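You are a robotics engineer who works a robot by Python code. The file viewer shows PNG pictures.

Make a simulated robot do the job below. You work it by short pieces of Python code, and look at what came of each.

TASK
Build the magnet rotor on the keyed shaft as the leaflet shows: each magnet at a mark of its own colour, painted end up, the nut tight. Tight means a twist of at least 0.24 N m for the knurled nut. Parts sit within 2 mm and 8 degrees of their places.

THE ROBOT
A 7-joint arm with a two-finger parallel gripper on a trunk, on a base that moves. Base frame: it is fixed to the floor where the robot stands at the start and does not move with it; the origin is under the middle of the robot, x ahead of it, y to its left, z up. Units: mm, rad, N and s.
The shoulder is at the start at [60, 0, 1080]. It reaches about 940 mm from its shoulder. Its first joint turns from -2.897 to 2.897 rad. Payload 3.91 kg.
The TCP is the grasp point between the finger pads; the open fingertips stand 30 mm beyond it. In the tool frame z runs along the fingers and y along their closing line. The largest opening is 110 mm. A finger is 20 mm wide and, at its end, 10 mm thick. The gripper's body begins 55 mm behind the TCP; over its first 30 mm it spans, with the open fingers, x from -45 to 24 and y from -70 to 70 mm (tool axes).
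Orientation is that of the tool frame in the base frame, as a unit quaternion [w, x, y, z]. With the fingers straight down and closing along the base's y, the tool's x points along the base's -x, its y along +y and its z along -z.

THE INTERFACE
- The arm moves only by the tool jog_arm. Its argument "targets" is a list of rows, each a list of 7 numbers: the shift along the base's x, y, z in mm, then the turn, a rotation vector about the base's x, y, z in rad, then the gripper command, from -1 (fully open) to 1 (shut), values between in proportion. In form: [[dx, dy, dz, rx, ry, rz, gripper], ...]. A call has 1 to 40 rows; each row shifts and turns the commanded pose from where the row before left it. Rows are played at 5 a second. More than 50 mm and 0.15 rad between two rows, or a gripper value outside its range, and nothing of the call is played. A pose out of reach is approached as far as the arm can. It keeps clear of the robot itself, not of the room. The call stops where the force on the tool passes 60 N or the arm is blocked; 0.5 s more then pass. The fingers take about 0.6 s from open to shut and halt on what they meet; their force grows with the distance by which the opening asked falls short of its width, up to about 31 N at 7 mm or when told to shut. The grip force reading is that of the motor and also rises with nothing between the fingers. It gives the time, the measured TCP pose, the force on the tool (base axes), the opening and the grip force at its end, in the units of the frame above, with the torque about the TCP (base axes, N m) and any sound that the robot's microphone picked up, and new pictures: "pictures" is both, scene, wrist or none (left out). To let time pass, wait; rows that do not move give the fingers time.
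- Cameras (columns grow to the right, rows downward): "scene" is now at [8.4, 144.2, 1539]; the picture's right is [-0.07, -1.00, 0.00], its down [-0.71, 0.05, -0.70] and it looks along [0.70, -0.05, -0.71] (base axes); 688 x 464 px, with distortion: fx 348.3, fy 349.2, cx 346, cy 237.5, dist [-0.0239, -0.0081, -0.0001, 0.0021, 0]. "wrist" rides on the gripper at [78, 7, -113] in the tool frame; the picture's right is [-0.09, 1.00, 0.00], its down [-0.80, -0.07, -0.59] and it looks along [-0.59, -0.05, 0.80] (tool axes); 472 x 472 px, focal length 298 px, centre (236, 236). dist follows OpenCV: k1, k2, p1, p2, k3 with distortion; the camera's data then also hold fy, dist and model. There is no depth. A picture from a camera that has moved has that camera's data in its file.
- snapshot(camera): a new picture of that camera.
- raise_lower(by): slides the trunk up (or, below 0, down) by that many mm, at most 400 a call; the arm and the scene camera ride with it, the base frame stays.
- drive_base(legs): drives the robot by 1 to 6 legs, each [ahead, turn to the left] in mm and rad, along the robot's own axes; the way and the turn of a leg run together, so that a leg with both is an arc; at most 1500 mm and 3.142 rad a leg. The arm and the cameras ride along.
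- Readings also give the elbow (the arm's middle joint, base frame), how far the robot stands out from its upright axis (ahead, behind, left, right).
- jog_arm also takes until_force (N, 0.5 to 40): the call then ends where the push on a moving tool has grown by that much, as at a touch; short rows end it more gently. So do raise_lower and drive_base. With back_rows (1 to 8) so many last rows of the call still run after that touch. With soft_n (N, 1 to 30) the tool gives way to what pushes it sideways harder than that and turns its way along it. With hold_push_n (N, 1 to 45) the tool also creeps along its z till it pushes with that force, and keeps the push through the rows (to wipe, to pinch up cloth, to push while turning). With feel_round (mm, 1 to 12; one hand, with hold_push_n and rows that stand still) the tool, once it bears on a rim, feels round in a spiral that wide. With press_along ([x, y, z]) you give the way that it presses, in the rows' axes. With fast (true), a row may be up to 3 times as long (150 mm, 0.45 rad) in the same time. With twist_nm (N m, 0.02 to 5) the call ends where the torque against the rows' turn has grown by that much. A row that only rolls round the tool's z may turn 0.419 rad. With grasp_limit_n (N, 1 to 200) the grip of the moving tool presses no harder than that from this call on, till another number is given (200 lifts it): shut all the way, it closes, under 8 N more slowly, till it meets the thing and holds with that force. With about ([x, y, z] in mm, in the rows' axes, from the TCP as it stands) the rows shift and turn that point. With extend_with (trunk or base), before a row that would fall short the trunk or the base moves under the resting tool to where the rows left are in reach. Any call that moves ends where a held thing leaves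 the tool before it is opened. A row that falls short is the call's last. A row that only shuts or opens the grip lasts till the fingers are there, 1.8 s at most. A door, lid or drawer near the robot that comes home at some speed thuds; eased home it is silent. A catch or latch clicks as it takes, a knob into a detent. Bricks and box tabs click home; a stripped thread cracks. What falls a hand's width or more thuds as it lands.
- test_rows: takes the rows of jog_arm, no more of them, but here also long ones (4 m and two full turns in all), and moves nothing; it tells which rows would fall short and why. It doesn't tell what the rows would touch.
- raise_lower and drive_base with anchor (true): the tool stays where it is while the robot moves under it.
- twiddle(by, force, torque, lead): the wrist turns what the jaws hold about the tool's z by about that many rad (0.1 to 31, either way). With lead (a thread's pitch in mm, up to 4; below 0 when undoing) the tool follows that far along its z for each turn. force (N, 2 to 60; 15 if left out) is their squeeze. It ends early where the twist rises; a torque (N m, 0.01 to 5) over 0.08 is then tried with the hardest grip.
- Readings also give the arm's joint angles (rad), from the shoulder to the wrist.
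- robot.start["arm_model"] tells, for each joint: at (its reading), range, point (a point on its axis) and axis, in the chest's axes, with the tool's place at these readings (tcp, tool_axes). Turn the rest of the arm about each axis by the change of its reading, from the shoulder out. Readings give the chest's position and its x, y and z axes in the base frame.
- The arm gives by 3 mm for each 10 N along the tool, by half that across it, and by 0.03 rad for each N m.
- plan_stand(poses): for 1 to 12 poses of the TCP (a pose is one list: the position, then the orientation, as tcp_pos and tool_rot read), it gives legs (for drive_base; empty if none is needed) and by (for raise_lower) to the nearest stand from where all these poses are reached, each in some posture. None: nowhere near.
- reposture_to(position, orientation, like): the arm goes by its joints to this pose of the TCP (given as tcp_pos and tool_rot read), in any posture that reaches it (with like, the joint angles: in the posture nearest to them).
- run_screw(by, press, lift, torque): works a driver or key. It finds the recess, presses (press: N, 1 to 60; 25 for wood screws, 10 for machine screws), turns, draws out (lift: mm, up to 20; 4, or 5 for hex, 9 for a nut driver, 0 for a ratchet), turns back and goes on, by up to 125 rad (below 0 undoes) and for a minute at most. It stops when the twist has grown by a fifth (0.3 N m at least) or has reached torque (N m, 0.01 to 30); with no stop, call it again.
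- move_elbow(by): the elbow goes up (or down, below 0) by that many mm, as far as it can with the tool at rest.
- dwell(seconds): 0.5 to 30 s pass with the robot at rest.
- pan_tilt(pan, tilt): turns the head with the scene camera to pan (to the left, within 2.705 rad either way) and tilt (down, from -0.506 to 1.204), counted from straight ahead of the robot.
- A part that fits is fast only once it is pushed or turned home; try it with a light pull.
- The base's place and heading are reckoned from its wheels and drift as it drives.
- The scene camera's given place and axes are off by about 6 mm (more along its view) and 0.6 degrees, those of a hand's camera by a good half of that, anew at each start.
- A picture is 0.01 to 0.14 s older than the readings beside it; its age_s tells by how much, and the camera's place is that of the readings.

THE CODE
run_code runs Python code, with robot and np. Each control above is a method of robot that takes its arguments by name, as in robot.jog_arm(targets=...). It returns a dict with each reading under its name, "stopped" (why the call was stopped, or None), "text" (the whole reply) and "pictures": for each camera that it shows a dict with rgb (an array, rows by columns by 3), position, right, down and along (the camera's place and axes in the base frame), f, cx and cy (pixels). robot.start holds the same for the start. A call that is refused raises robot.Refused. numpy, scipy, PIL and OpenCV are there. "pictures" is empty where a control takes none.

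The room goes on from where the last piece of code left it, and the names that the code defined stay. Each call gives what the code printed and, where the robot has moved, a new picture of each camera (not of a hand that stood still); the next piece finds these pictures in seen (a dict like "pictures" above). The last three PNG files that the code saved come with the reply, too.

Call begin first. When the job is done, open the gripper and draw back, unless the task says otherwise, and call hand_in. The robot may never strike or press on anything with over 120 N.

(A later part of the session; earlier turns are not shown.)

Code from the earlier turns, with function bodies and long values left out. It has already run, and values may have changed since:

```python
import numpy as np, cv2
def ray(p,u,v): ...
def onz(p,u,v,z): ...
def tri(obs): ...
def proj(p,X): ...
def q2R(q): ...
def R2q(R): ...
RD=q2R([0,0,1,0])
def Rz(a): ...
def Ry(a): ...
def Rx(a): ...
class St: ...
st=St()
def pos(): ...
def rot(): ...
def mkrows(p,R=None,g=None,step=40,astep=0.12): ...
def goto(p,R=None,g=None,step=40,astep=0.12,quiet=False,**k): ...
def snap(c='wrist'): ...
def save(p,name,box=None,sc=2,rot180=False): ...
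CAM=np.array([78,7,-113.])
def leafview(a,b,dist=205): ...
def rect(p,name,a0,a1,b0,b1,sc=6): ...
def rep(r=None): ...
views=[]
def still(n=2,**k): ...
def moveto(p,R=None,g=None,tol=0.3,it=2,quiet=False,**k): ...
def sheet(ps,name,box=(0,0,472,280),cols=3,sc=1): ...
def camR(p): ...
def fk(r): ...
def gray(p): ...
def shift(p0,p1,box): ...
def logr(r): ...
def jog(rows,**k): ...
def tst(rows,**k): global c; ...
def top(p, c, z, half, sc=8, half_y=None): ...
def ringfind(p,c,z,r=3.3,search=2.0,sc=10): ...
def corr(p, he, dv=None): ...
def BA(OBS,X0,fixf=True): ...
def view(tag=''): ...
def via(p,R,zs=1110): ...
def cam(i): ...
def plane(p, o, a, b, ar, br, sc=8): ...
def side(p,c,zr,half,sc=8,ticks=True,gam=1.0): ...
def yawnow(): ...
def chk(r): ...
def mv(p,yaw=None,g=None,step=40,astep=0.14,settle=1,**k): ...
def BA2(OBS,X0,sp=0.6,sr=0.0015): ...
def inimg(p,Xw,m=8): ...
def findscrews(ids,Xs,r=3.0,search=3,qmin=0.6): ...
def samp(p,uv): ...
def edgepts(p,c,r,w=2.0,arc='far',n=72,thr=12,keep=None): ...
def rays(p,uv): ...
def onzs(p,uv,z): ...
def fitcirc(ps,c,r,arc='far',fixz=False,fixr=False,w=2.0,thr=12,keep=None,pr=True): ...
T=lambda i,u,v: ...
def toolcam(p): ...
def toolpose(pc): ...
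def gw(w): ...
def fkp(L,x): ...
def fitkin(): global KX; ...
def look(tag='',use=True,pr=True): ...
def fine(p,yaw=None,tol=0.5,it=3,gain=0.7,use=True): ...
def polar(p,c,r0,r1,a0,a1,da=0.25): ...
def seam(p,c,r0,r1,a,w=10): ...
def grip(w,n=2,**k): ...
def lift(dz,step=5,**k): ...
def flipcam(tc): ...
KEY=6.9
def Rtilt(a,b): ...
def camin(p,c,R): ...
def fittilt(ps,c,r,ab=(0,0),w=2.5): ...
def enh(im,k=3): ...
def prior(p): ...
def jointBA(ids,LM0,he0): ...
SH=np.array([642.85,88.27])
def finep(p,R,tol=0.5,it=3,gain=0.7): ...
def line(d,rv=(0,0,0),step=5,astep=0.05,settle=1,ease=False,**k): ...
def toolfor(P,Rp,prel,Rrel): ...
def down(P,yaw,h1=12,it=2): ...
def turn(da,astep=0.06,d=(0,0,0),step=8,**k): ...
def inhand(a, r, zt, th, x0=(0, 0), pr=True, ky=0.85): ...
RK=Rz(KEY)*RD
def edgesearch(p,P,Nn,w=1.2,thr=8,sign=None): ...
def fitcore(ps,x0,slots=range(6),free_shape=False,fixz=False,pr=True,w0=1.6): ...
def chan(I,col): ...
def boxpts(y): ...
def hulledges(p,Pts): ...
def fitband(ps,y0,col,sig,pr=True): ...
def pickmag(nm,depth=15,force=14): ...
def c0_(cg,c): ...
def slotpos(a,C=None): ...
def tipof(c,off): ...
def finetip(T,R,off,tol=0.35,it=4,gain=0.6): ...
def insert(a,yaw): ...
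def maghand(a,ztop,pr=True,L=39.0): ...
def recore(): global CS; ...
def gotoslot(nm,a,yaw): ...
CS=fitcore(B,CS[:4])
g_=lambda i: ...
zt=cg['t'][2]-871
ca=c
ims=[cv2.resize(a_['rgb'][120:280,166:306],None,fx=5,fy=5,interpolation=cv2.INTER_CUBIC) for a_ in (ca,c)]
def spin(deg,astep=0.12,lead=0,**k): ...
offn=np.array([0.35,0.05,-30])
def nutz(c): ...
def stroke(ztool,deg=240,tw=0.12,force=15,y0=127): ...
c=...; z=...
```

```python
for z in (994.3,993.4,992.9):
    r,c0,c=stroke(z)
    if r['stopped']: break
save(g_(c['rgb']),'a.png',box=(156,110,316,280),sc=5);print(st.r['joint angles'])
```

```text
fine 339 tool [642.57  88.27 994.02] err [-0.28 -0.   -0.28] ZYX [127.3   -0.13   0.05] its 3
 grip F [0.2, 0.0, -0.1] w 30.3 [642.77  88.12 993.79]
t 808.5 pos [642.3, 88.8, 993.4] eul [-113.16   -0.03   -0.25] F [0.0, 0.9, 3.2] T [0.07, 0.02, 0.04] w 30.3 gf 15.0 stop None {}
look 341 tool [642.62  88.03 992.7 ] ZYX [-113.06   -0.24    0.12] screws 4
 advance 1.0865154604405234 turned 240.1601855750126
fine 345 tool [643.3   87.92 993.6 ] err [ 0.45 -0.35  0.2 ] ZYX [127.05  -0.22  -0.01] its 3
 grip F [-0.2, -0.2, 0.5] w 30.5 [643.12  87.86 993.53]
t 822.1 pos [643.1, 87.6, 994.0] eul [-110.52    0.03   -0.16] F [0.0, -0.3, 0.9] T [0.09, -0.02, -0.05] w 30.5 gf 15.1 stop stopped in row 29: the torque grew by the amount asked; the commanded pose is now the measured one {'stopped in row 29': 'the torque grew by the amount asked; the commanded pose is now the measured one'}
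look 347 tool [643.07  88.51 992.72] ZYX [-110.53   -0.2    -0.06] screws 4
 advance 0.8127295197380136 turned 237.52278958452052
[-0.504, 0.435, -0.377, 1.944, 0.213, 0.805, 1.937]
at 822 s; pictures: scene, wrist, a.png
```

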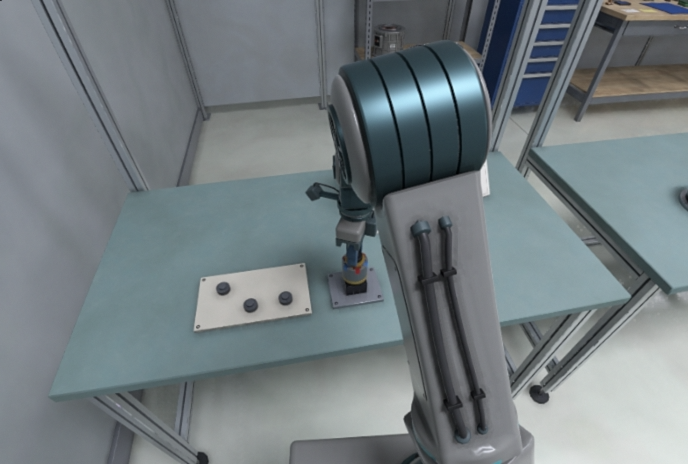

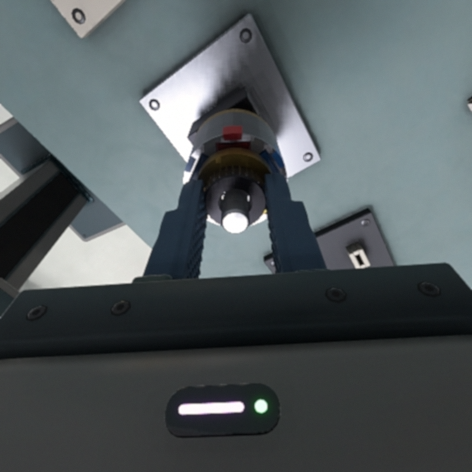

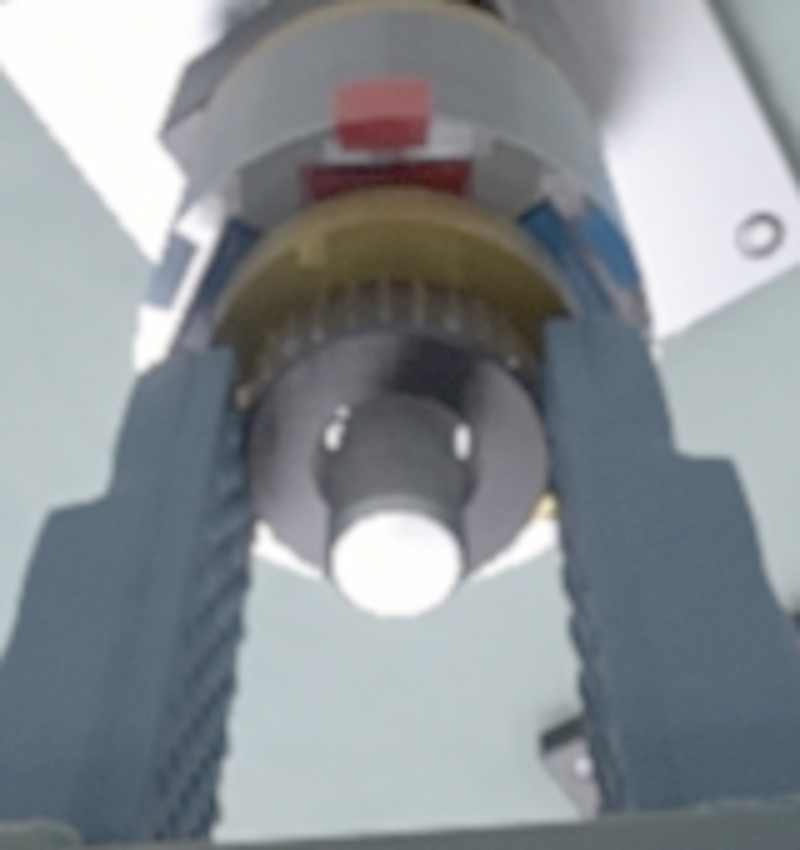

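```python
grip(41,2);chk(spin(40-yawnow(),astep=0.3))
c=finep(np.r_[SH,992.6],Rz(40)*RD,it=3,tol=0.4)
def tq(n=4):
    v=[];f=[]
    for i in range(n):
        r=still(1);v.append(r['wrist_torque'][2]);f.append(r['force'])
    return float(np.mean(v)),np.mean(f,0)
t0,f0=tq(6);print('free',t0,f0)
grip(34,2);r=jog([[0]*6+[1]]*4,grasp_limit_n=200);rep();print('gripped',tq());y0=yawnow()
for k in range(30):
    r=spin(-1.5,astep=0.009,twist_nm=0.25);t,f=tq(3)
    print(k,'turned',round(y0-yawnow(),1),'Tz',round(t-t0,3),f,r['gripper_width'],r['stopped'],r.get('heard'))
    if t-t0>0.33 or r.get('heard'): break
print(tq(6))
```

```text
fine 351 tool [642.58  88.73 992.38] err [-0.27  0.46 -0.22] ZYX [39.96 -0.05 -0.08] its 3
free -0.0016666666666666668 [ 0.03 -0.35 -0.08]
t 831.0 pos [642.8, 89.3, 992.9] eul [39.99  0.   -0.  ] F [0.0, -1.1, 0.6] T [0.1, 0.01, -0.03] w 30.4 gf 30.6 stop None {'mean force': [0.54, -0.58, 0.37]}
gripped (-0.0025000000000000005, array([ 0.05, -0.92,  0.45]))
0 turned 1.3 Tz 0.055 [-1.17 -2.2  -3.3 ] 30.4 None None
1 turned 2.8 Tz 0.085 [-1.33 -3.43 -1.03] 30.4 None None
2 turned 4.2 Tz 0.145 [ 0.87 -5.77 -1.27] 30.4 None None
3 turned 5.8 Tz 0.145 [ 0.83 -4.43 -3.83] 30.4 None None
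4 turned 7.2 Tz 0.152 [-0.5  -3.43 -3.57] 30.4 None None
5 turned 8.7 Tz 0.135 [-0.37 -3.23  0.  ] 30.4 None None
6 turned 10.3 Tz 0.138 [-1.13 -3.   -0.13] 30.4 None None
7 turned 11.6 Tz 0.148 [ 0.67 -5.3  -2.3 ] 30.4 None None
8 turned 13.0 Tz 0.198 [ 0.97 -4.37  0.3 ] 30.4 None None
9 turned 14.7 Tz 0.195 [ 0.8  -4.5  -2.47] 30.4 None None
10 turned 15.9 Tz 0.195 [ 1.23 -3.73 -1.77] 30.4 None None
11 turned 17.7 Tz 0.202 [ 0.87 -3.6  -0.3 ] 30.4 None None
12 turned 18.9 Tz 0.202 [ 1.67 -3.57 -2.43] 30.4 None None
13 turned 20.5 Tz 0.208 [-0.2  -3.43 -2.03] 30.4 None None
14 turned 21.9 Tz 0.228 [-0.97 -5.47  0.03] 30.4 None None
15 turned 23.4 Tz 0.268 [ 1.37 -4.47 -2.63] 30.4 None None
16 turned 25.3 Tz 0.252 [-0.23 -2.03 -2.77] 30.4 None None
17 turned 26.3 Tz 0.225 [-1.13 -0.8  -2.23] 30.4 None None
18 turned 28.1 Tz 0.222 [ 0.63 -3.17 -0.47] 30.4 None None
19 turned 29.7 Tz 0.205 [ 0.5  -2.67 -2.57] 30.4 None None
20 turned 30.9 Tz 0.202 [ 0.83 -3.27 -0.67] 30.4 None None
21 turned 32.6 Tz 0.258 [-0.1  -3.37 -0.43] 30.4 None None
22 turned 34.1 Tz 0.292 [ 2.63 -2.03 -0.77] 30.4 None None
23 turned 35.5 Tz 0.238 [ 0.63 -3.23 -3.17] 30.4 None None
24 turned 37.1 Tz 0.265 [-1.63 -3.4  -2.37] 30.4 None None
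25 turned 38.6 Tz 0.255 [-2.13 -3.47 -0.1 ] 30.4 None None
26 turned 39.9 Tz 0.265 [ 0.27 -3.   -0.07] 30.4 None None
27 turned 41.6 Tz 0.308 [ 0.53 -3.13  0.  ] 30.4 None None
28 turned 42.7 Tz 0.272 [ 0.97 -3.67 -2.33] 30.4 None None
29 turned 44.2 Tz 0.258 [ 0.57 -2.97 -0.2 ] 30.4 None None
(0.18999999999999997, array([ 0.52, -3.2 ,  0.15]))
at 895 s; pictures: scene, wrist
```

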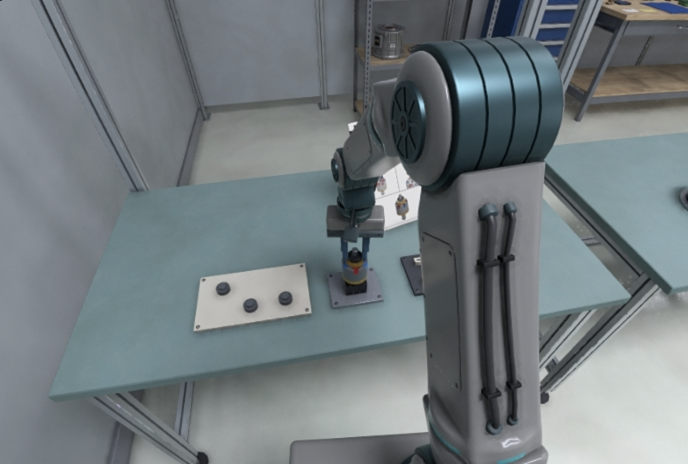

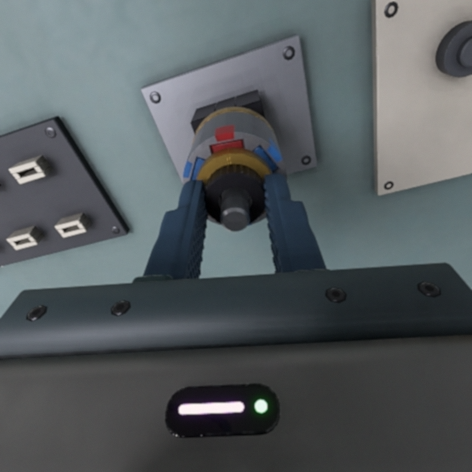

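```python
def knurl(c):
    hc=flipcam(toolcam(c));ct=flipcam(dict(position=np.zeros(3),right=np.zeros(3),down=np.zeros(3),along=np.zeros(3)))
    o=c['R'].inv().apply(np.r_[SH,961]-c['t'])*[-1,1,-1]
    A=np.radians(np.arange(130,230,0.2));Z=np.arange(10.5,0,-0.1)
    P=np.stack([o[0]+15.7*np.cos(A)[None,:]+0*Z[:,None],o[1]+15.7*np.sin(A)[None,:]+0*Z[:,None],o[2]+Z[:,None]+0*A[None,:]],-1)
    I=samp(hc,proj(hc,P.reshape(-1,3)).reshape(len(Z),len(A),2))
    return np.clip(I*2.2,0,255).astype(np.uint8)
K=[look(pr=False)]
for k in range(5):
    r=spin(-2.5,astep=0.015,twist_nm=0.3);print(round(y0-yawnow(),1),r['wrist_torque'],r['stopped']);K.append(look(pr=False))
sheet([knurl(k) for k in K],'a.png',cols=1,sc=1.8)
sheet([g_(cv2.resize(k['rgb'][140:240,190:280],None,fx=5,fy=5,interpolation=cv2.INTER_CUBIC)) for k in K],'b.png',cols=3)
```

```text
47.0 [0.02, 0.01, 0.35] None
49.2 [-0.05, -0.01, 0.45] None
51.6 [0.0, -0.01, 0.47] None
54.1 [-0.05, 0.0, 0.5] None
56.3 [-0.01, 0.0, 0.51] None
at 900 s; pictures: scene, wrist, a.png, b.png
```

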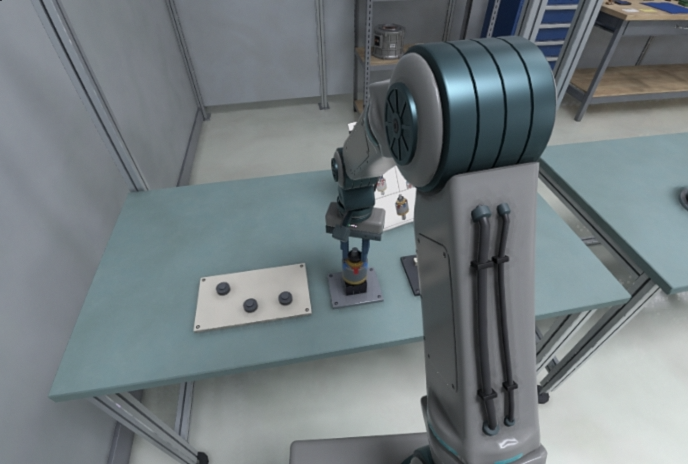

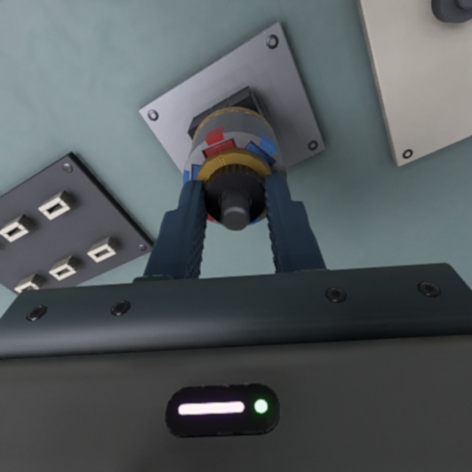

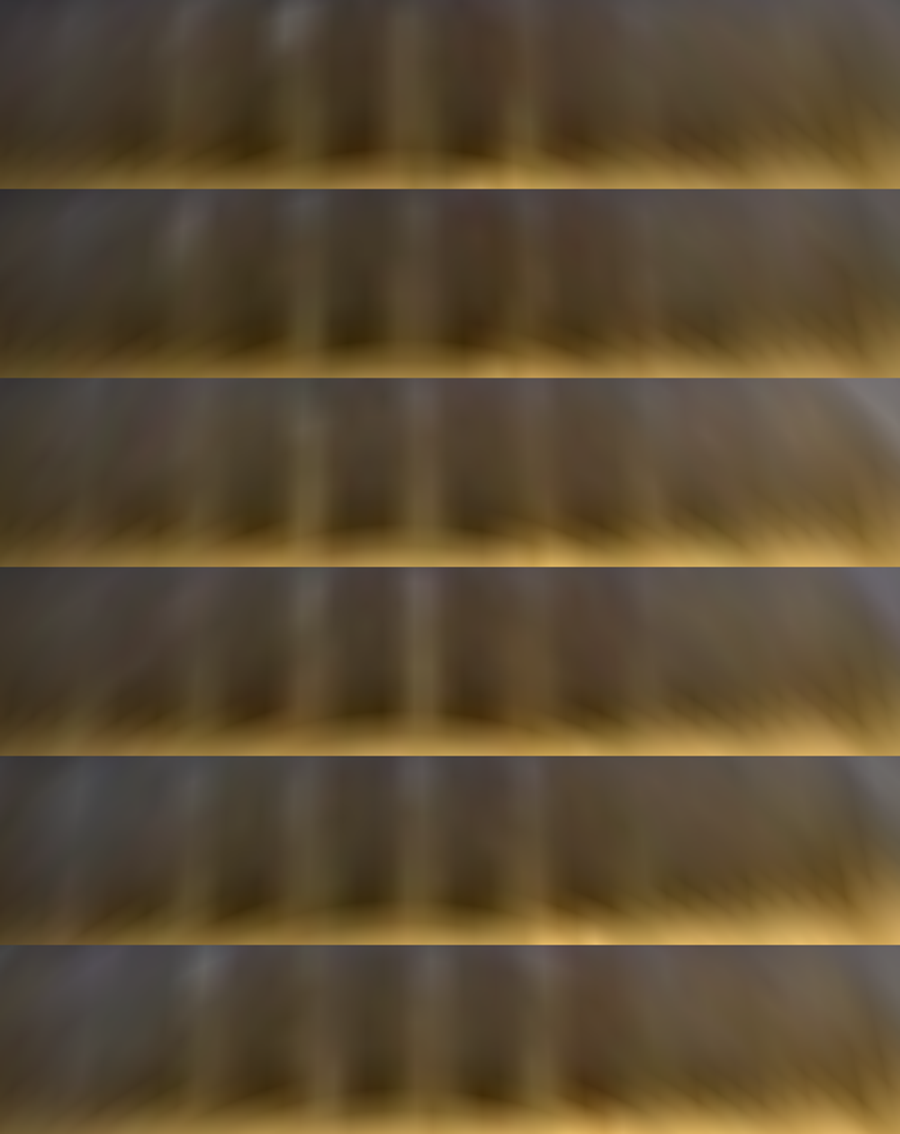

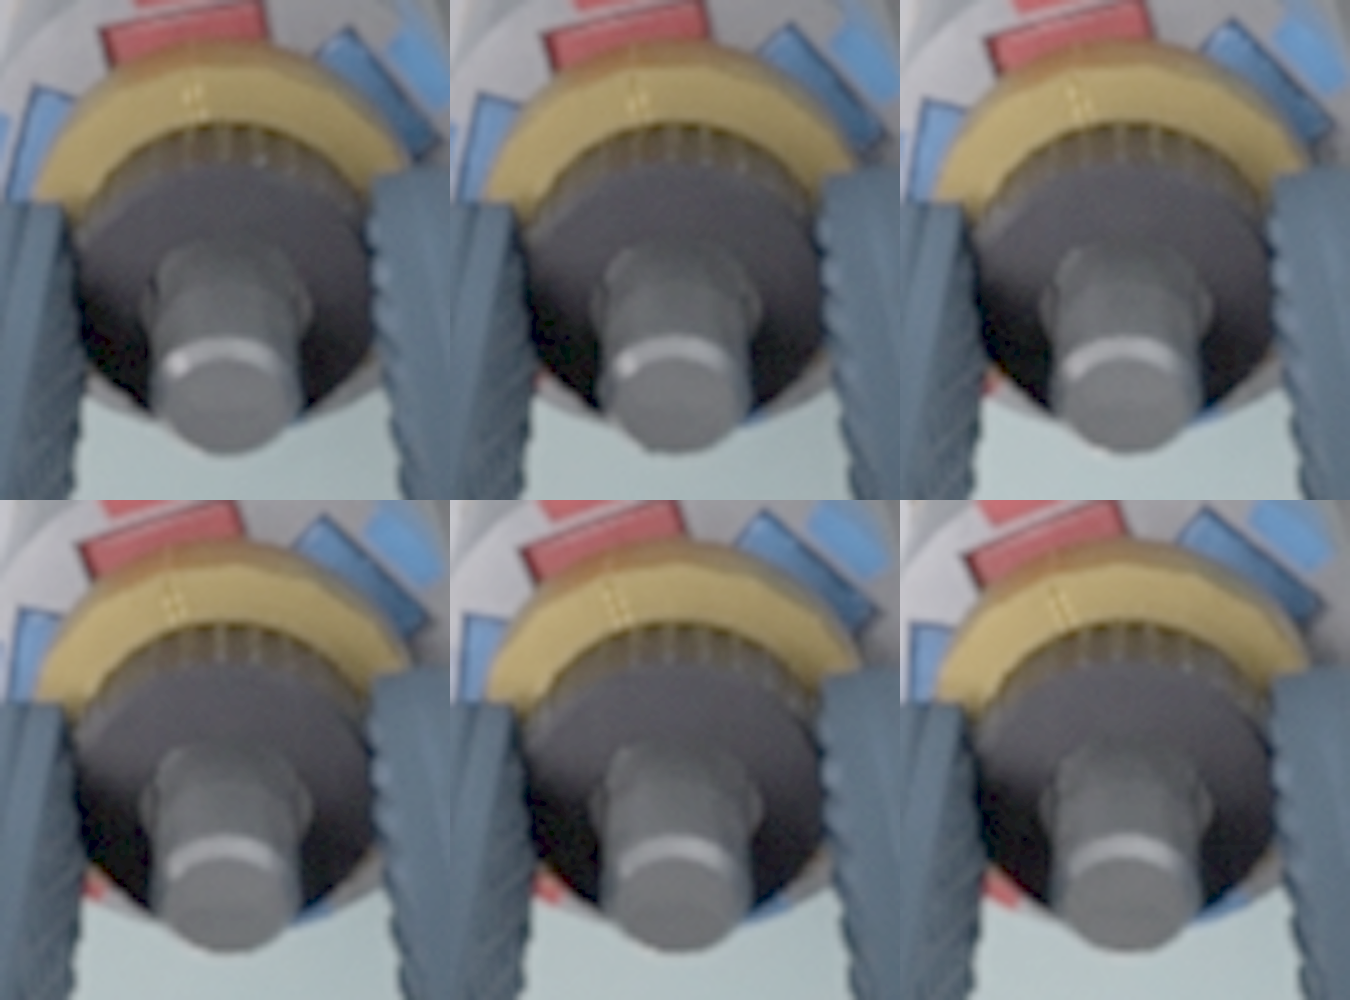

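```python
out=[]
for k in range(8):
    t,f=tq(3);out.append((st.r['time'],round(t,3)))
print(out);print(st.r['text'])
```

```text
[(901.0, 0.42), (901.9, 0.313), (902.8, 0.277), (903.7, 0.217), (904.6, 0.203), (905.5, 0.177), (906.4, 0.197), (907.3, 0.183)]
time: 907.3
tcp_pos: [643.3, 89.3, 992.1]
tool_rot: [0.002, 0.148, 0.989, -0.002]
force: [0.6, -3.6, 0.0]
mean force: [0.13, -2.35, -0.1]
wrist_torque: [-0.03, -0.03, 0.19]
gripper_width: 30.3
grip_force: 30.9
joint angles: [-0.209, 0.408, -0.016, 1.948, 0.002, 0.784, 0.49]
elbow: [375.7, 39.0, 1417.0]
joints allow a turn about the tool's z of: [3.491, -4.363]
trunk travel left (down, up): [-530.0, 80.0]
robot x, y, heading: [133.2, -3.7, -0.003]
stands out: [564.0, 250.0, 258.0, 258.0]
chest position: [132.3, 0.8, 1085.6]
chest axes: [[1.0, -0.0016, -0.0003], [0.0016, 1.0, 0.0002], [0.0003, -0.0002, 1.0]]
head pan, tilt: [-0.066, 0.794]
at 907 s; pictures: scene, wrist
```

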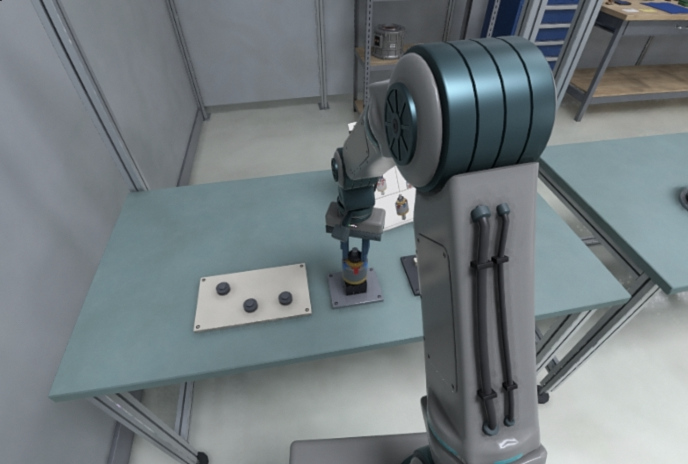

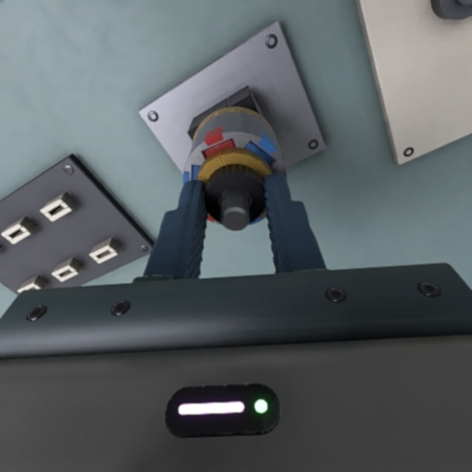

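```python
def phase(c):
    A=np.radians(np.arange(160,200,0.2));Z=np.arange(8,3,-0.25)
    yw=np.radians(c['eul'][0])
    P=np.stack([SH[0]+15.7*np.cos(A+yw)[None,:]+0*Z[:,None],SH[1]+15.7*np.sin(A+yw)[None,:]+0*Z[:,None],961+Z[:,None]+0*A[None,:]],-1)
    I=samp(c,proj(c,P.reshape(-1,3)).reshape(len(Z),len(A),2)).mean((0,2));I=(I-np.polyval(np.polyfit(A,I,2),A))*np.hanning(len(A))
    z=(I*np.exp(1j*28*(A+yw))).sum();return round(np.degrees(np.angle(z))/28,2),round(abs(z)/len(A),2)
print('earlier',[(round(k['eul'][0],2),phase(k)) for k in K])
c=look(pr=False);print('now',round(c['eul'][0],2),phase(c))
r=robot.dwell(seconds=10);st.r=r;print(tq(6));c=look(pr=False);print('after dwell',round(c['eul'][0],2),phase(c))
grip(38,3);print('open',tq(4));c=look(pr=False);print('open',round(c['eul'][0],2),phase(c))
r=jog([[0]*6+[1]]*5);print('shut',tq(4));c=look(pr=False);print('shut',round(c['eul'][0],2),phase(c))
for k in range(4):
    r=spin(-0.45,astep=0.02);c=look(pr=False);print(r['wrist_torque'],round(c['eul'][0],2),phase(c),r.get('heard'))
    if r['wrist_torque'][2]>0.35: break
```

```text
earlier [(np.float64(-4.48), (np.float64(3.84), np.float64(1.07))), (np.float64(-7.01), (np.float64(1.99), np.float64(0.93))), (np.float64(-9.2), (np.float64(0.41), np.float64(0.99))), (np.float64(-11.62), (np.float64(-2.26), np.float64(1.3))), (np.float64(-14.0), (np.float64(-4.82), np.float64(1.01))), (np.float64(-16.36), (np.float64(-5.77), np.float64(1.12)))]
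now -17.02 (np.float64(6.23), np.float64(1.11))
(0.13166666666666668, array([ 0.32, -2.98,  0.  ]))
after dwell -17.07 (np.float64(6.13), np.float64(1.09))
open (0.0075, array([-0.35, -0.1 , -0.1 ]))
open -17.57 (np.float64(-5.73), np.float64(1.35))
shut (0.035, array([-0.92, -2.6 ,  0.38]))
shut -17.51 (np.float64(5.8), np.float64(1.18))
[-0.18, -0.01, 0.15] -17.78 (np.float64(-6.38), np.float64(1.11)) None
[-0.01, 0.01, 0.24] -17.94 (np.float64(5.75), np.float64(1.22)) None
[0.01, -0.02, 0.39] -18.17 (np.float64(6.31), np.float64(1.14)) None
at 926 s; pictures: scene, wrist
```

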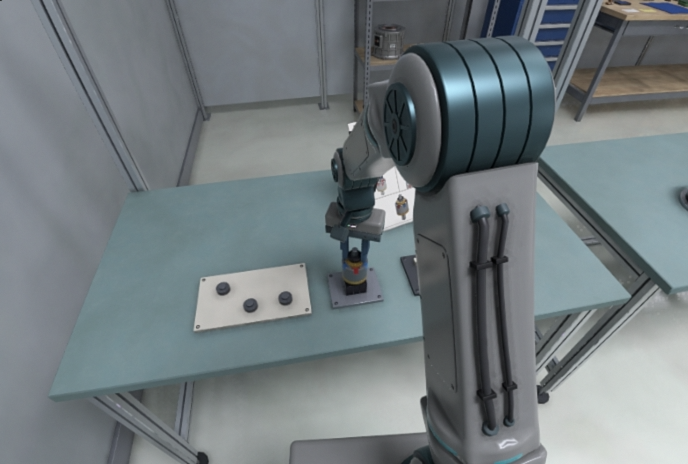

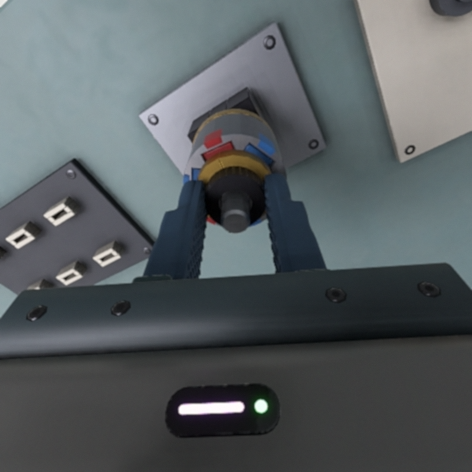

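```python
grip(42,3);grip(80,2);rep()
chk(line([0,0,45],step=10,ease=True));B=[]
for p_,yaw in (((650,70,1032),-60),((690,93,1030),7),((650,110,1032),80),((625,95,1032),140)):
    mv(p_,yaw,g=-1);B.append(look(pr=False))
print('nut');fitcirc(B,(*SH,971.5),15.7,thr=5,fixr=True)
print('ring');fitcirc(B,(*SH,961),21.42,fixr=True,arc='all',w=1.2)
print('core');fitcirc(B,(*SH,953),28.95,fixr=True)
print('shaft top');fitcirc(B,(*SH,990),5.6,arc='all',w=1,thr=4)
sheet([g_(top(b,SH,953,36,sc=6)) for b in B],'a.png',cols=2)
mv((600,88,1060),7)
Rv=Rz(7)*Ry(-50)*RD
cp=np.r_[SH,945]-Rv.apply([-0.36,-0.03,0.93])*250;tp=cp-Rv.apply(CAM);print(tp)
print(robot.test_rows(targets=[[float(x) for x in r] for r in mkrows(tp,Rv)])['text'])
```

```text
t 927.9 pos [641.5, 88.8, 992.1] eul [-18.76  -0.3   -0.28] F [0.4, 0.2, -0.2] T [0.01, -0.01, 0.03] w 80.3 gf 0.1 stop None {'mean force': [-0.3, 0.12, -0.1]}
nut
circ [642.82  88.22 972.23  15.7 ] n 153 med 0.075
ring
circ [643.1   87.94 961.26  21.42] n 289 med 0.185
core
circ [643.16  88.07 953.03  28.95] n 136 med 0.11
shaft top
circ [642.99  88.22 992.05   6.04] n 288 med 0.219
[ 544.27   76.67 1012.62]
would fall short: row 6, 7, 8 (row 6: the arm can't take that pose from this posture; short by 8.0 mm and 0.087 rad; the last pose is in reach with the trunk moved by -150.0 mm; with extend_with the robot looks for a place from which the rows are in reach)
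at 942 s; pictures: scene, wrist, a.png
```

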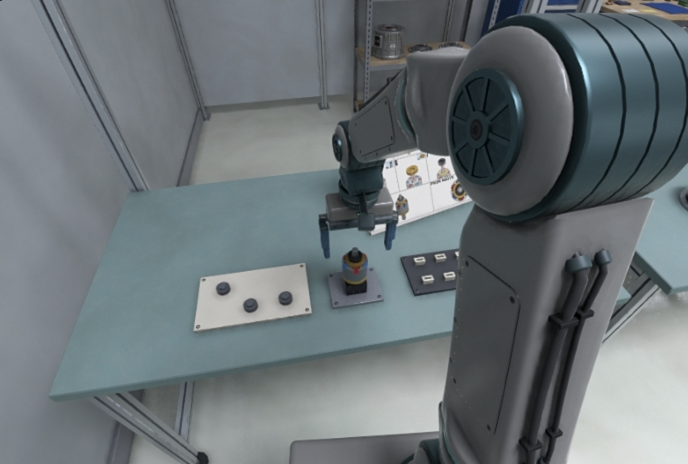

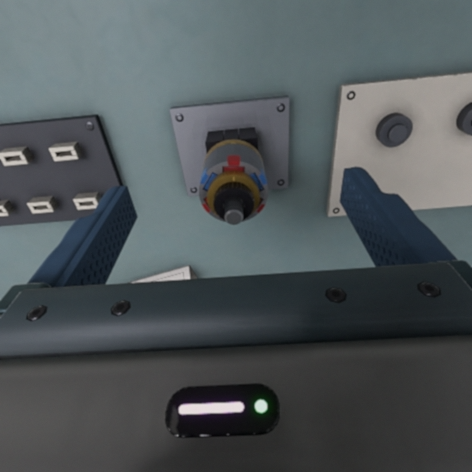

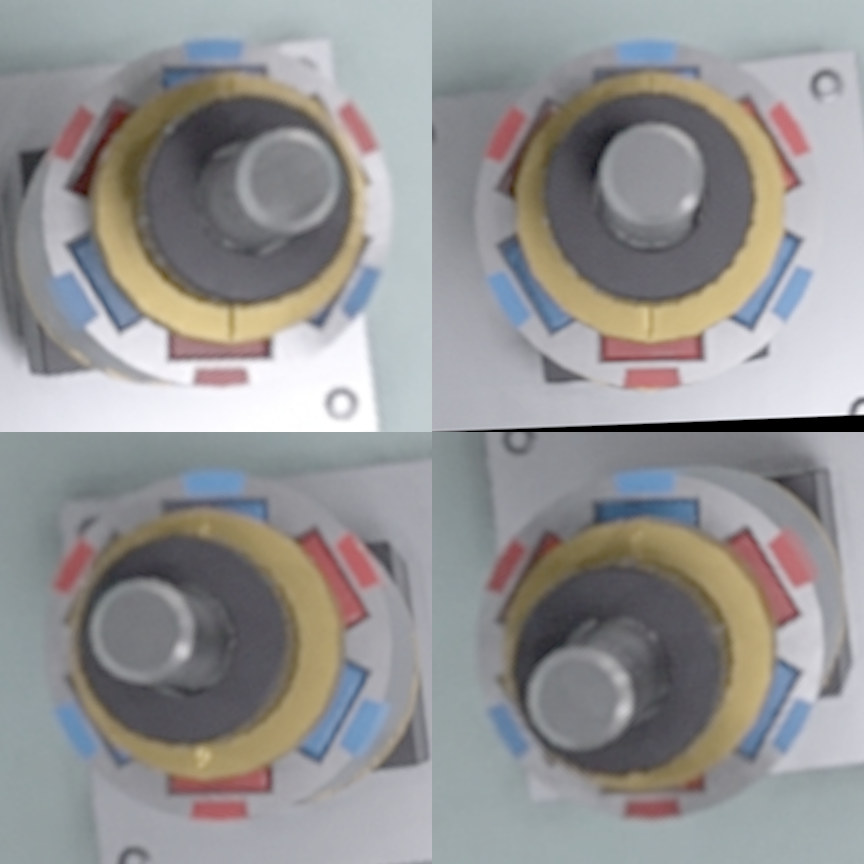

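```python
def markang(c,ctr,a0):
    out=[]
    for k in range(6):
        a=a0+60*k;A,I=polar(c,np.r_[ctr,953.1],26.2,28.0,a-18,a+18,0.2)
        v=chan(I,'r' if k%2==0 else 'b').mean(1);v=v-np.percentile(v,15);w=np.clip(v/np.percentile(v,85),0,1);w=np.clip((w-.3)/.4,0,1)
        out.append((A*w).sum()/w.sum()-60*k)
    return np.array(out)
for b in B: m=markang(b,(643.15,88.1),182);print('now',m,m.mean())
for i in (266,267,268,269): m=markang(cam(i),CS[:2],187);print('before',m.mean())
print('ring',[(seam(b,(643.1,87.95,961),17,20,181,12),seam(b,(643.1,87.95,961),17,20,1,12)) for b in B[:2]])
# when did it turn
for i in (289,314,317,335,341,347,351,352,357,358,len(views)-6):
    c=cam(i);y=toolpose(c)[1];yw=(y*RD.inv()).as_euler('ZYX',degrees=True)[0];k=int(round((yw+180-184)/60))
    a=184+60*k;A,I=polar(c,(643.15,88.2,953.1),26.2,28.0,a-20,a+20,0.2);v=chan(I,'r' if k%2==0 else 'b').mean(1);v=v-np.percentile(v,15);w=np.clip((v/np.percentile(v,85)-.3)/.4,0,1)
    print(i,round(yw,1),round((A*w).sum()/w.sum()-60*k,1))
```

```text
now [181.48 181.73 181.24 180.96 180.91 180.8 ] 181.1873314997773
now [181.03 181.15 180.93 180.83 181.06 181.1 ] 181.01930617636353
now [180.9  180.95 180.95 180.99 181.07 181.1 ] 180.9936557392476
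now [181.26 181.16 181.17 181.14 180.64 180.98] 181.06053972806058
before 187.21118171747256
before 187.23884262910133
before 187.17336827943646
before 187.21912392895874
ring [(180.14, 1.6), (177.91, -2.34)]
289 6.9 186.6
314 127.0 187.5
317 -113.5 186.6
335 -113.2 186.7
341 -113.1 186.5
347 -110.5 187.7
351 40.0 187.6
352 -4.5 181.1
357 -16.4 180.6
358 -17.0 180.9
363 -17.9 181.0
at 942 s; pictures: none, as the robot has not moved
```

```python
print([np.round(toolpose(cam(i))[0],2).tolist() for i in range(351,364)])
B2=[]
for yaw in (-100,-70,-30,100):
    u=Rz(yaw).apply([1,0,0])[:2]
    mv(np.r_[SH+u*20,1035],yaw);mv(np.r_[SH+u*56,1000],yaw);B2.append(look(pr=False));mv(np.r_[SH+u*20,1035],yaw)
RG=fitcirc(B2+B,(643.1,88,961.2),21.42,fixr=True,arc='all',w=1.2)
print([(seam(b,RG[:3],17.5,20,181,12),seam(b,RG[:3],17.5,20,1,12)) for b in B2])
sheet([g_(top(b,RG[:2],961.1,26,sc=11)) for b in B2],'a.png',cols=2)
```

```text
[[642.58, 88.73, 992.38], [643.18, 88.41, 992.86], [643.38, 88.36, 992.6], [643.34, 88.25, 992.64], [643.45, 88.25, 992.71], [643.29, 88.55, 992.98], [643.37, 88.14, 992.65], [643.51, 88.11, 992.6], [643.45, 88.13, 992.69], [642.63, 89.32, 992.43], [642.57, 88.72, 992.35], [642.43, 88.4, 992.3], [642.34, 88.64, 992.37]]
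circ [643.09  87.94 961.41  21.42] n 577 med 0.149
[(179.62, 0.11), (179.46, -0.35), (179.78, -0.66), (181.18, -0.38)]
at 960 s; pictures: scene, wrist, a.png
```

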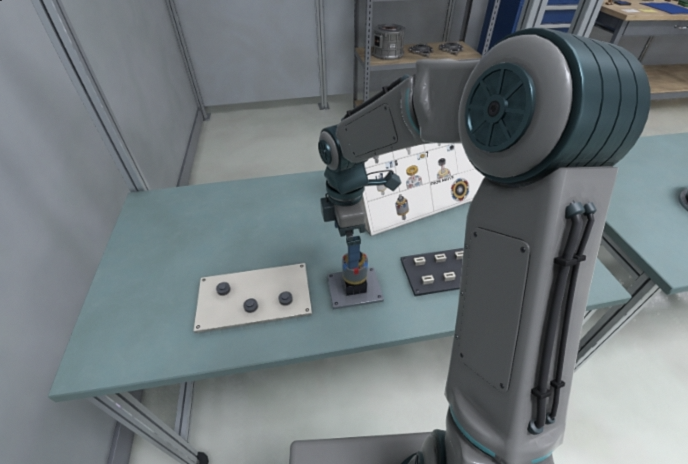

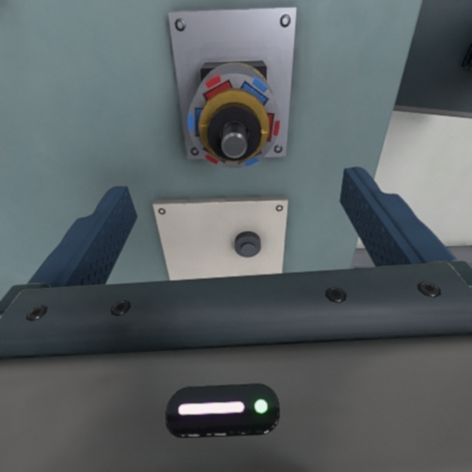

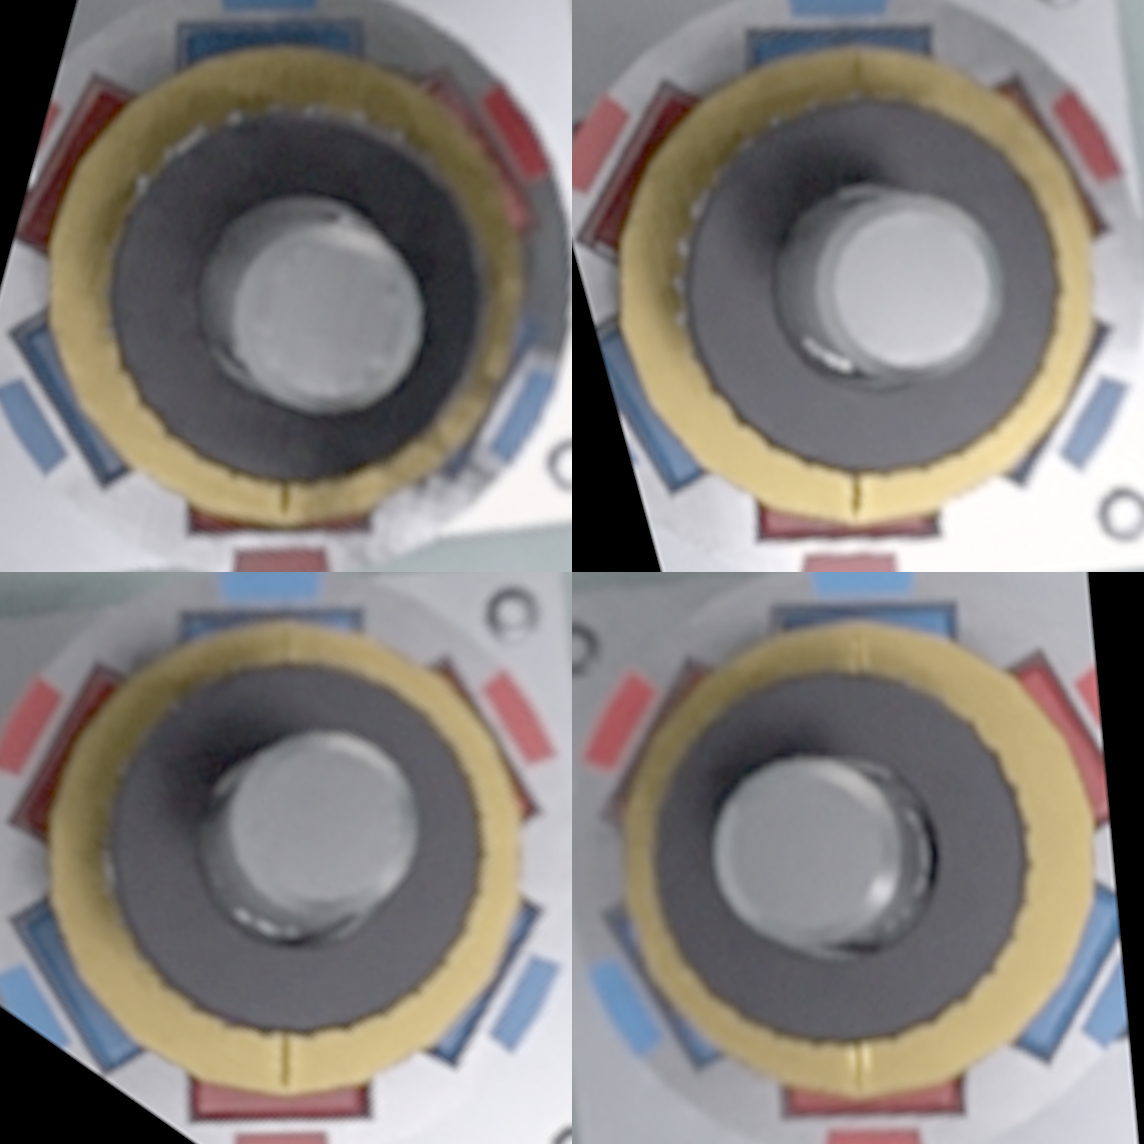

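```python
def state(c):
    a=184;A,I=polar(c,(643.15,88.15,953.1),26.2,28.0,a-20,a+20,0.2);v=chan(I,'r').mean(1);v=v-np.percentile(v,15);w=np.clip((v/np.percentile(v,85)-.3)/.4,0,1)
    return 'yaw %.2f core %.2f ring %.2f nut %.2f'%(c['eul'][0],(A*w).sum()/w.sum(),seam(c,(643.05,88.0,961.1),17,20,183,12),phase(c)[0])
mv(np.r_[SH,1035],-32,g=gw(44));c=finep(np.r_[SH,1005],Rz(-32)*RD,it=0)
chk(line(np.r_[SH,1005]-c['t'],step=6,until_force=3));c=finep(np.r_[SH,1005],Rz(-32)*RD,it=2)
chk(line(np.r_[SH,992.8]-c['t'],step=2,until_force=3));c=finep(np.r_[SH,992.6],Rz(-32)*RD,it=3,tol=0.4);print(state(c))
grip(34,2);r=jog([[0]*6+[1]]*4);rep();print(state(look(pr=False)))
for k in range(4):
    r=spin(1.5,astep=0.014,twist_nm=0.6);c=look(pr=False);print(r['wrist_torque'],r['force'],state(c),r['stopped'],r.get('heard'))
save(g_(c['rgb']),'a.png',box=(156,110,316,280),sc=5)
```

```text
fine 373 tool [ 644.57   87.4  1031.16] err [ 1.72 -0.87 26.16] ZYX [-32.48  -0.19  -0.02] its 0
fine 376 tool [ 642.57   87.73 1005.18] err [-0.28 -0.54  0.18] ZYX [-31.86  -0.19   0.02] its 2
fine 380 tool [642.85  88.39 992.92] err [0.   0.12 0.32] ZYX [-32.4   -0.19   0.03] its 3
yaw -32.40 core 181.33 ring 180.31 nut -4.87
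t 971.8 pos [642.8, 87.9, 993.1] eul [-32.41  -0.08  -0.14] F [-1.4, -1.0, -0.1] T [-0.05, 0.03, -0.01] w 30.9 gf 30.5 stop None {'mean force': [-0.67, -0.95, 0.3]}
yaw -32.40 core 181.54 ring 180.39 nut -4.95
[0.02, 0.04, -0.07] [-2.9, -0.9, 0.2] yaw -30.81 core 183.51 ring 182.49 nut -4.19 None None
[-0.01, 0.03, -0.16] [-1.0, -0.7, 2.2] yaw -29.70 core 184.34 ring 183.32 nut -2.36 None None
[-0.02, 0.05, -0.31] [-1.9, -0.7, 2.9] yaw -28.62 core 184.98 ring 184.19 nut -0.93 None None
[0.06, 0.01, -0.3] [-1.5, -0.8, 1.9] yaw -27.15 core 184.95 ring 183.83 nut -1.06 None None
at 975 s; pictures: scene, wrist, a.png
```

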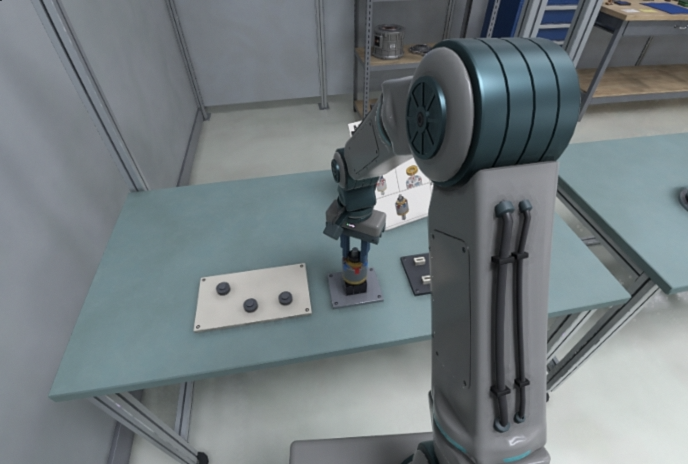

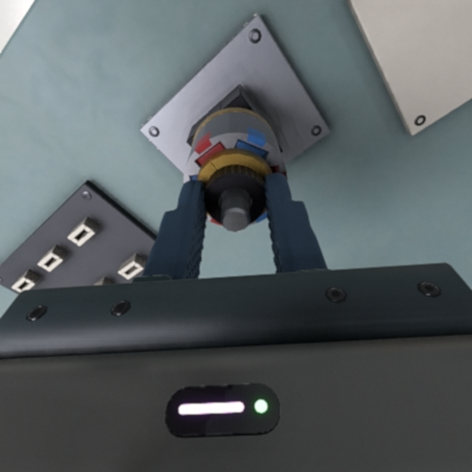

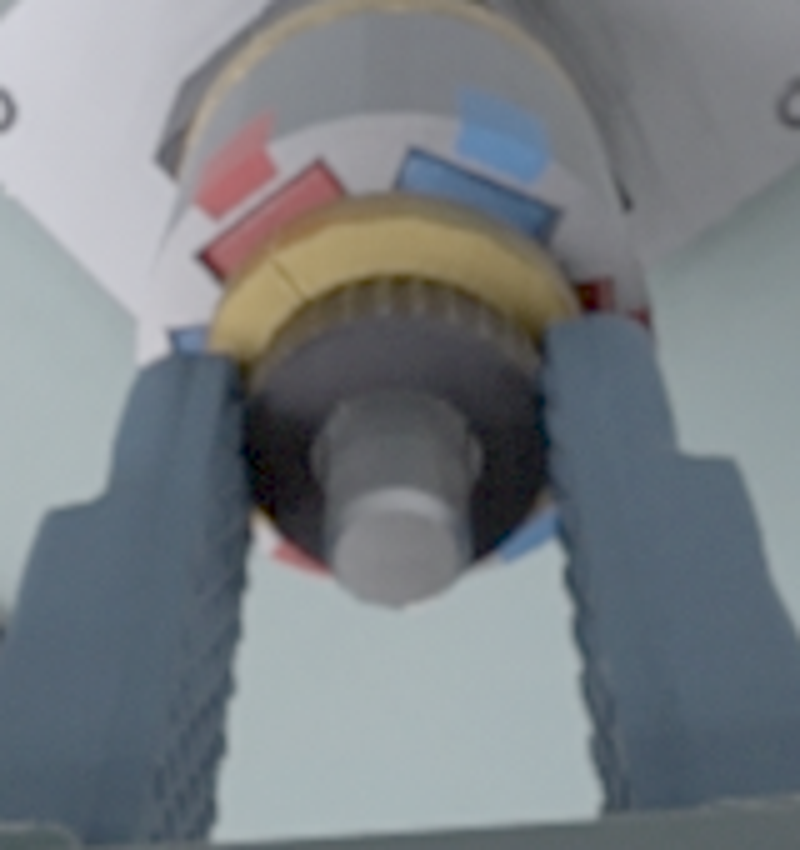

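```python
for k in range(7):
    r=spin(-1.8,astep=0.016,twist_nm=0.5);c=look(pr=False);print(r['wrist_torque'],r['force'],state(c),r['stopped'],r.get('heard'))
    if r['wrist_torque'][2]>0.48 or r.get('heard'): break
grip(38,3);print('open',state(look(pr=False)))
```

```text
[0.02, 0.03, 0.08] [-0.2, -0.6, 2.3] yaw -27.80 core 184.10 ring 182.98 nut -2.23 None None
[-0.04, 0.09, 0.11] [-2.0, -0.6, 3.1] yaw -29.61 core 181.98 ring 180.73 nut -4.26 None None
[0.01, 0.01, 0.24] [-0.4, 0.5, 0.2] yaw -30.94 core 181.46 ring 180.41 nut -4.87 None None
[0.02, -0.03, 0.22] [0.0, -0.3, 0.6] yaw -32.92 core 181.19 ring 180.36 nut -4.87 None None
[0.01, 0.02, 0.2] [-0.1, -0.4, 0.4] yaw -35.00 core 181.48 ring 180.02 nut -4.67 None None
[-0.05, 0.03, 0.17] [-0.4, -1.6, 2.8] yaw -36.75 core 181.57 ring 180.63 nut -4.56 None None
[0.05, -0.04, 0.03] [1.3, -0.8, 3.2] yaw -38.76 core 181.42 ring 181.15 nut -4.74 None None
open yaw -38.79 core 181.38 ring 181.10 nut -4.82
at 981 s; pictures: scene, wrist
```

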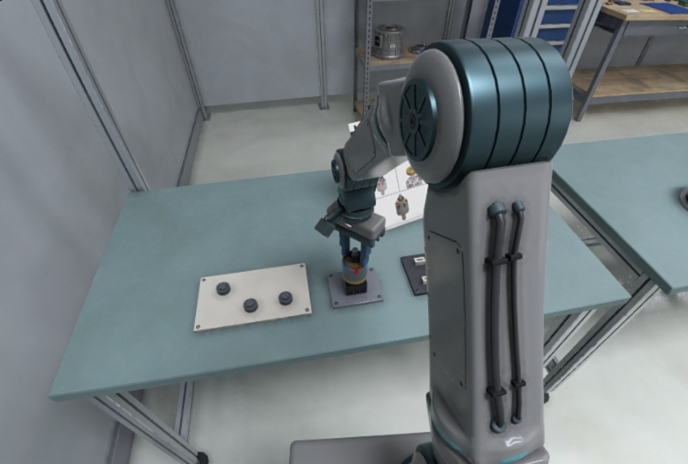

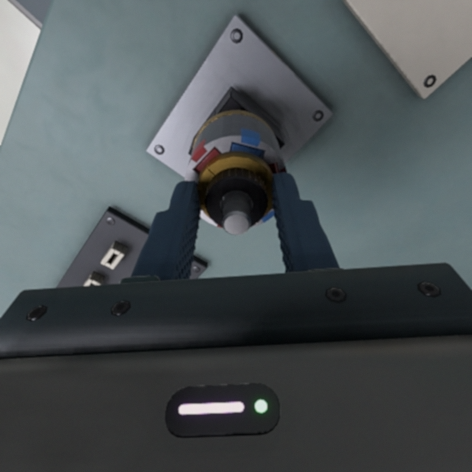

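```python
c=finep(np.r_[SH,992.4],Rz(-39)*RD,it=2,tol=0.4)
grip(34,2);r=jog([[0]*6+[1]]*4);rep();print(state(look(pr=False)))
for k in range(6):
    r=spin(-0.6,astep=0.02);c=look(pr=False);print(r['wrist_torque'],r['gripper_width'],state(c),r.get('heard'))
    if r['wrist_torque'][2]>0.38 or r.get('heard'): break
```

```text
fine 396 tool [642.86  88.3  992.67] err [0.01 0.03 0.27] ZYX [-38.77  -0.18  -0.05] its 2
t 983.9 pos [642.4, 89.5, 992.2] eul [-39.41  -0.07  -0.15] F [-0.6, -0.4, 0.7] T [0.01, -0.01, -0.02] w 30.1 gf 31.1 stop None {'mean force': [0.27, -0.22, 0.19]}
yaw -39.31 core 181.48 ring 183.45 nut -4.22
[-0.03, -0.02, 0.12] 30.1 yaw -39.60 core 181.39 ring 184.05 nut -4.46 None
[-0.03, -0.01, 0.17] 30.1 yaw -39.90 core 181.36 ring 183.86 nut -4.62 None
[0.02, -0.1, 0.15] 30.1 yaw -40.56 core 181.61 ring 184.10 nut -4.20 None
[0.06, 0.0, 0.21] 30.1 yaw -41.16 core 181.41 ring 184.05 nut -3.93 None
[0.04, -0.02, 0.22] 29.9 yaw -41.76 core 181.11 ring 184.29 nut -4.28 None
[-0.02, 0.0, 0.25] 29.9 yaw -42.26 core 181.40 ring 183.59 nut -4.50 None
at 987 s; pictures: scene, wrist
```

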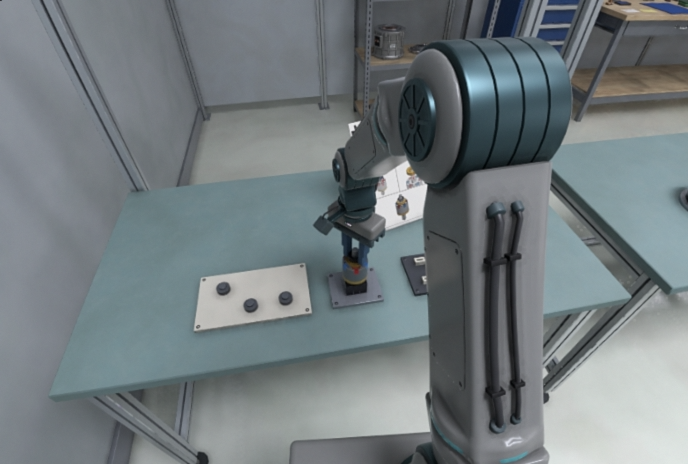

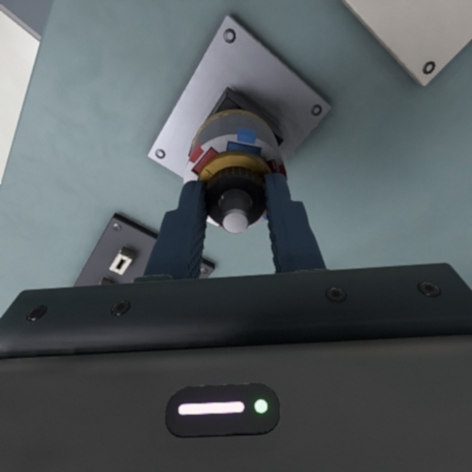

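```python
for k in range(10):
    r=spin(-0.9,astep=0.02);c=look(pr=False);print(r['wrist_torque'],r['gripper_width'],state(c),r.get('heard'))
    if r['wrist_torque'][2]>0.38 or r.get('heard'): break
```

```text
[0.04, -0.04, 0.29] 29.9 yaw -42.80 core 181.20 ring 184.35 nut -4.17 None
[0.03, -0.01, 0.37] 29.9 yaw -43.80 core 181.33 ring 184.03 nut -4.62 None
[0.03, 0.04, 0.36] 29.9 yaw -44.58 core 181.11 ring 182.96 nut -4.93 None
[0.02, -0.01, 0.47] 29.9 yaw -45.48 core 180.82 ring 181.92 nut -4.95 None
at 989 s; pictures: scene, wrist
```

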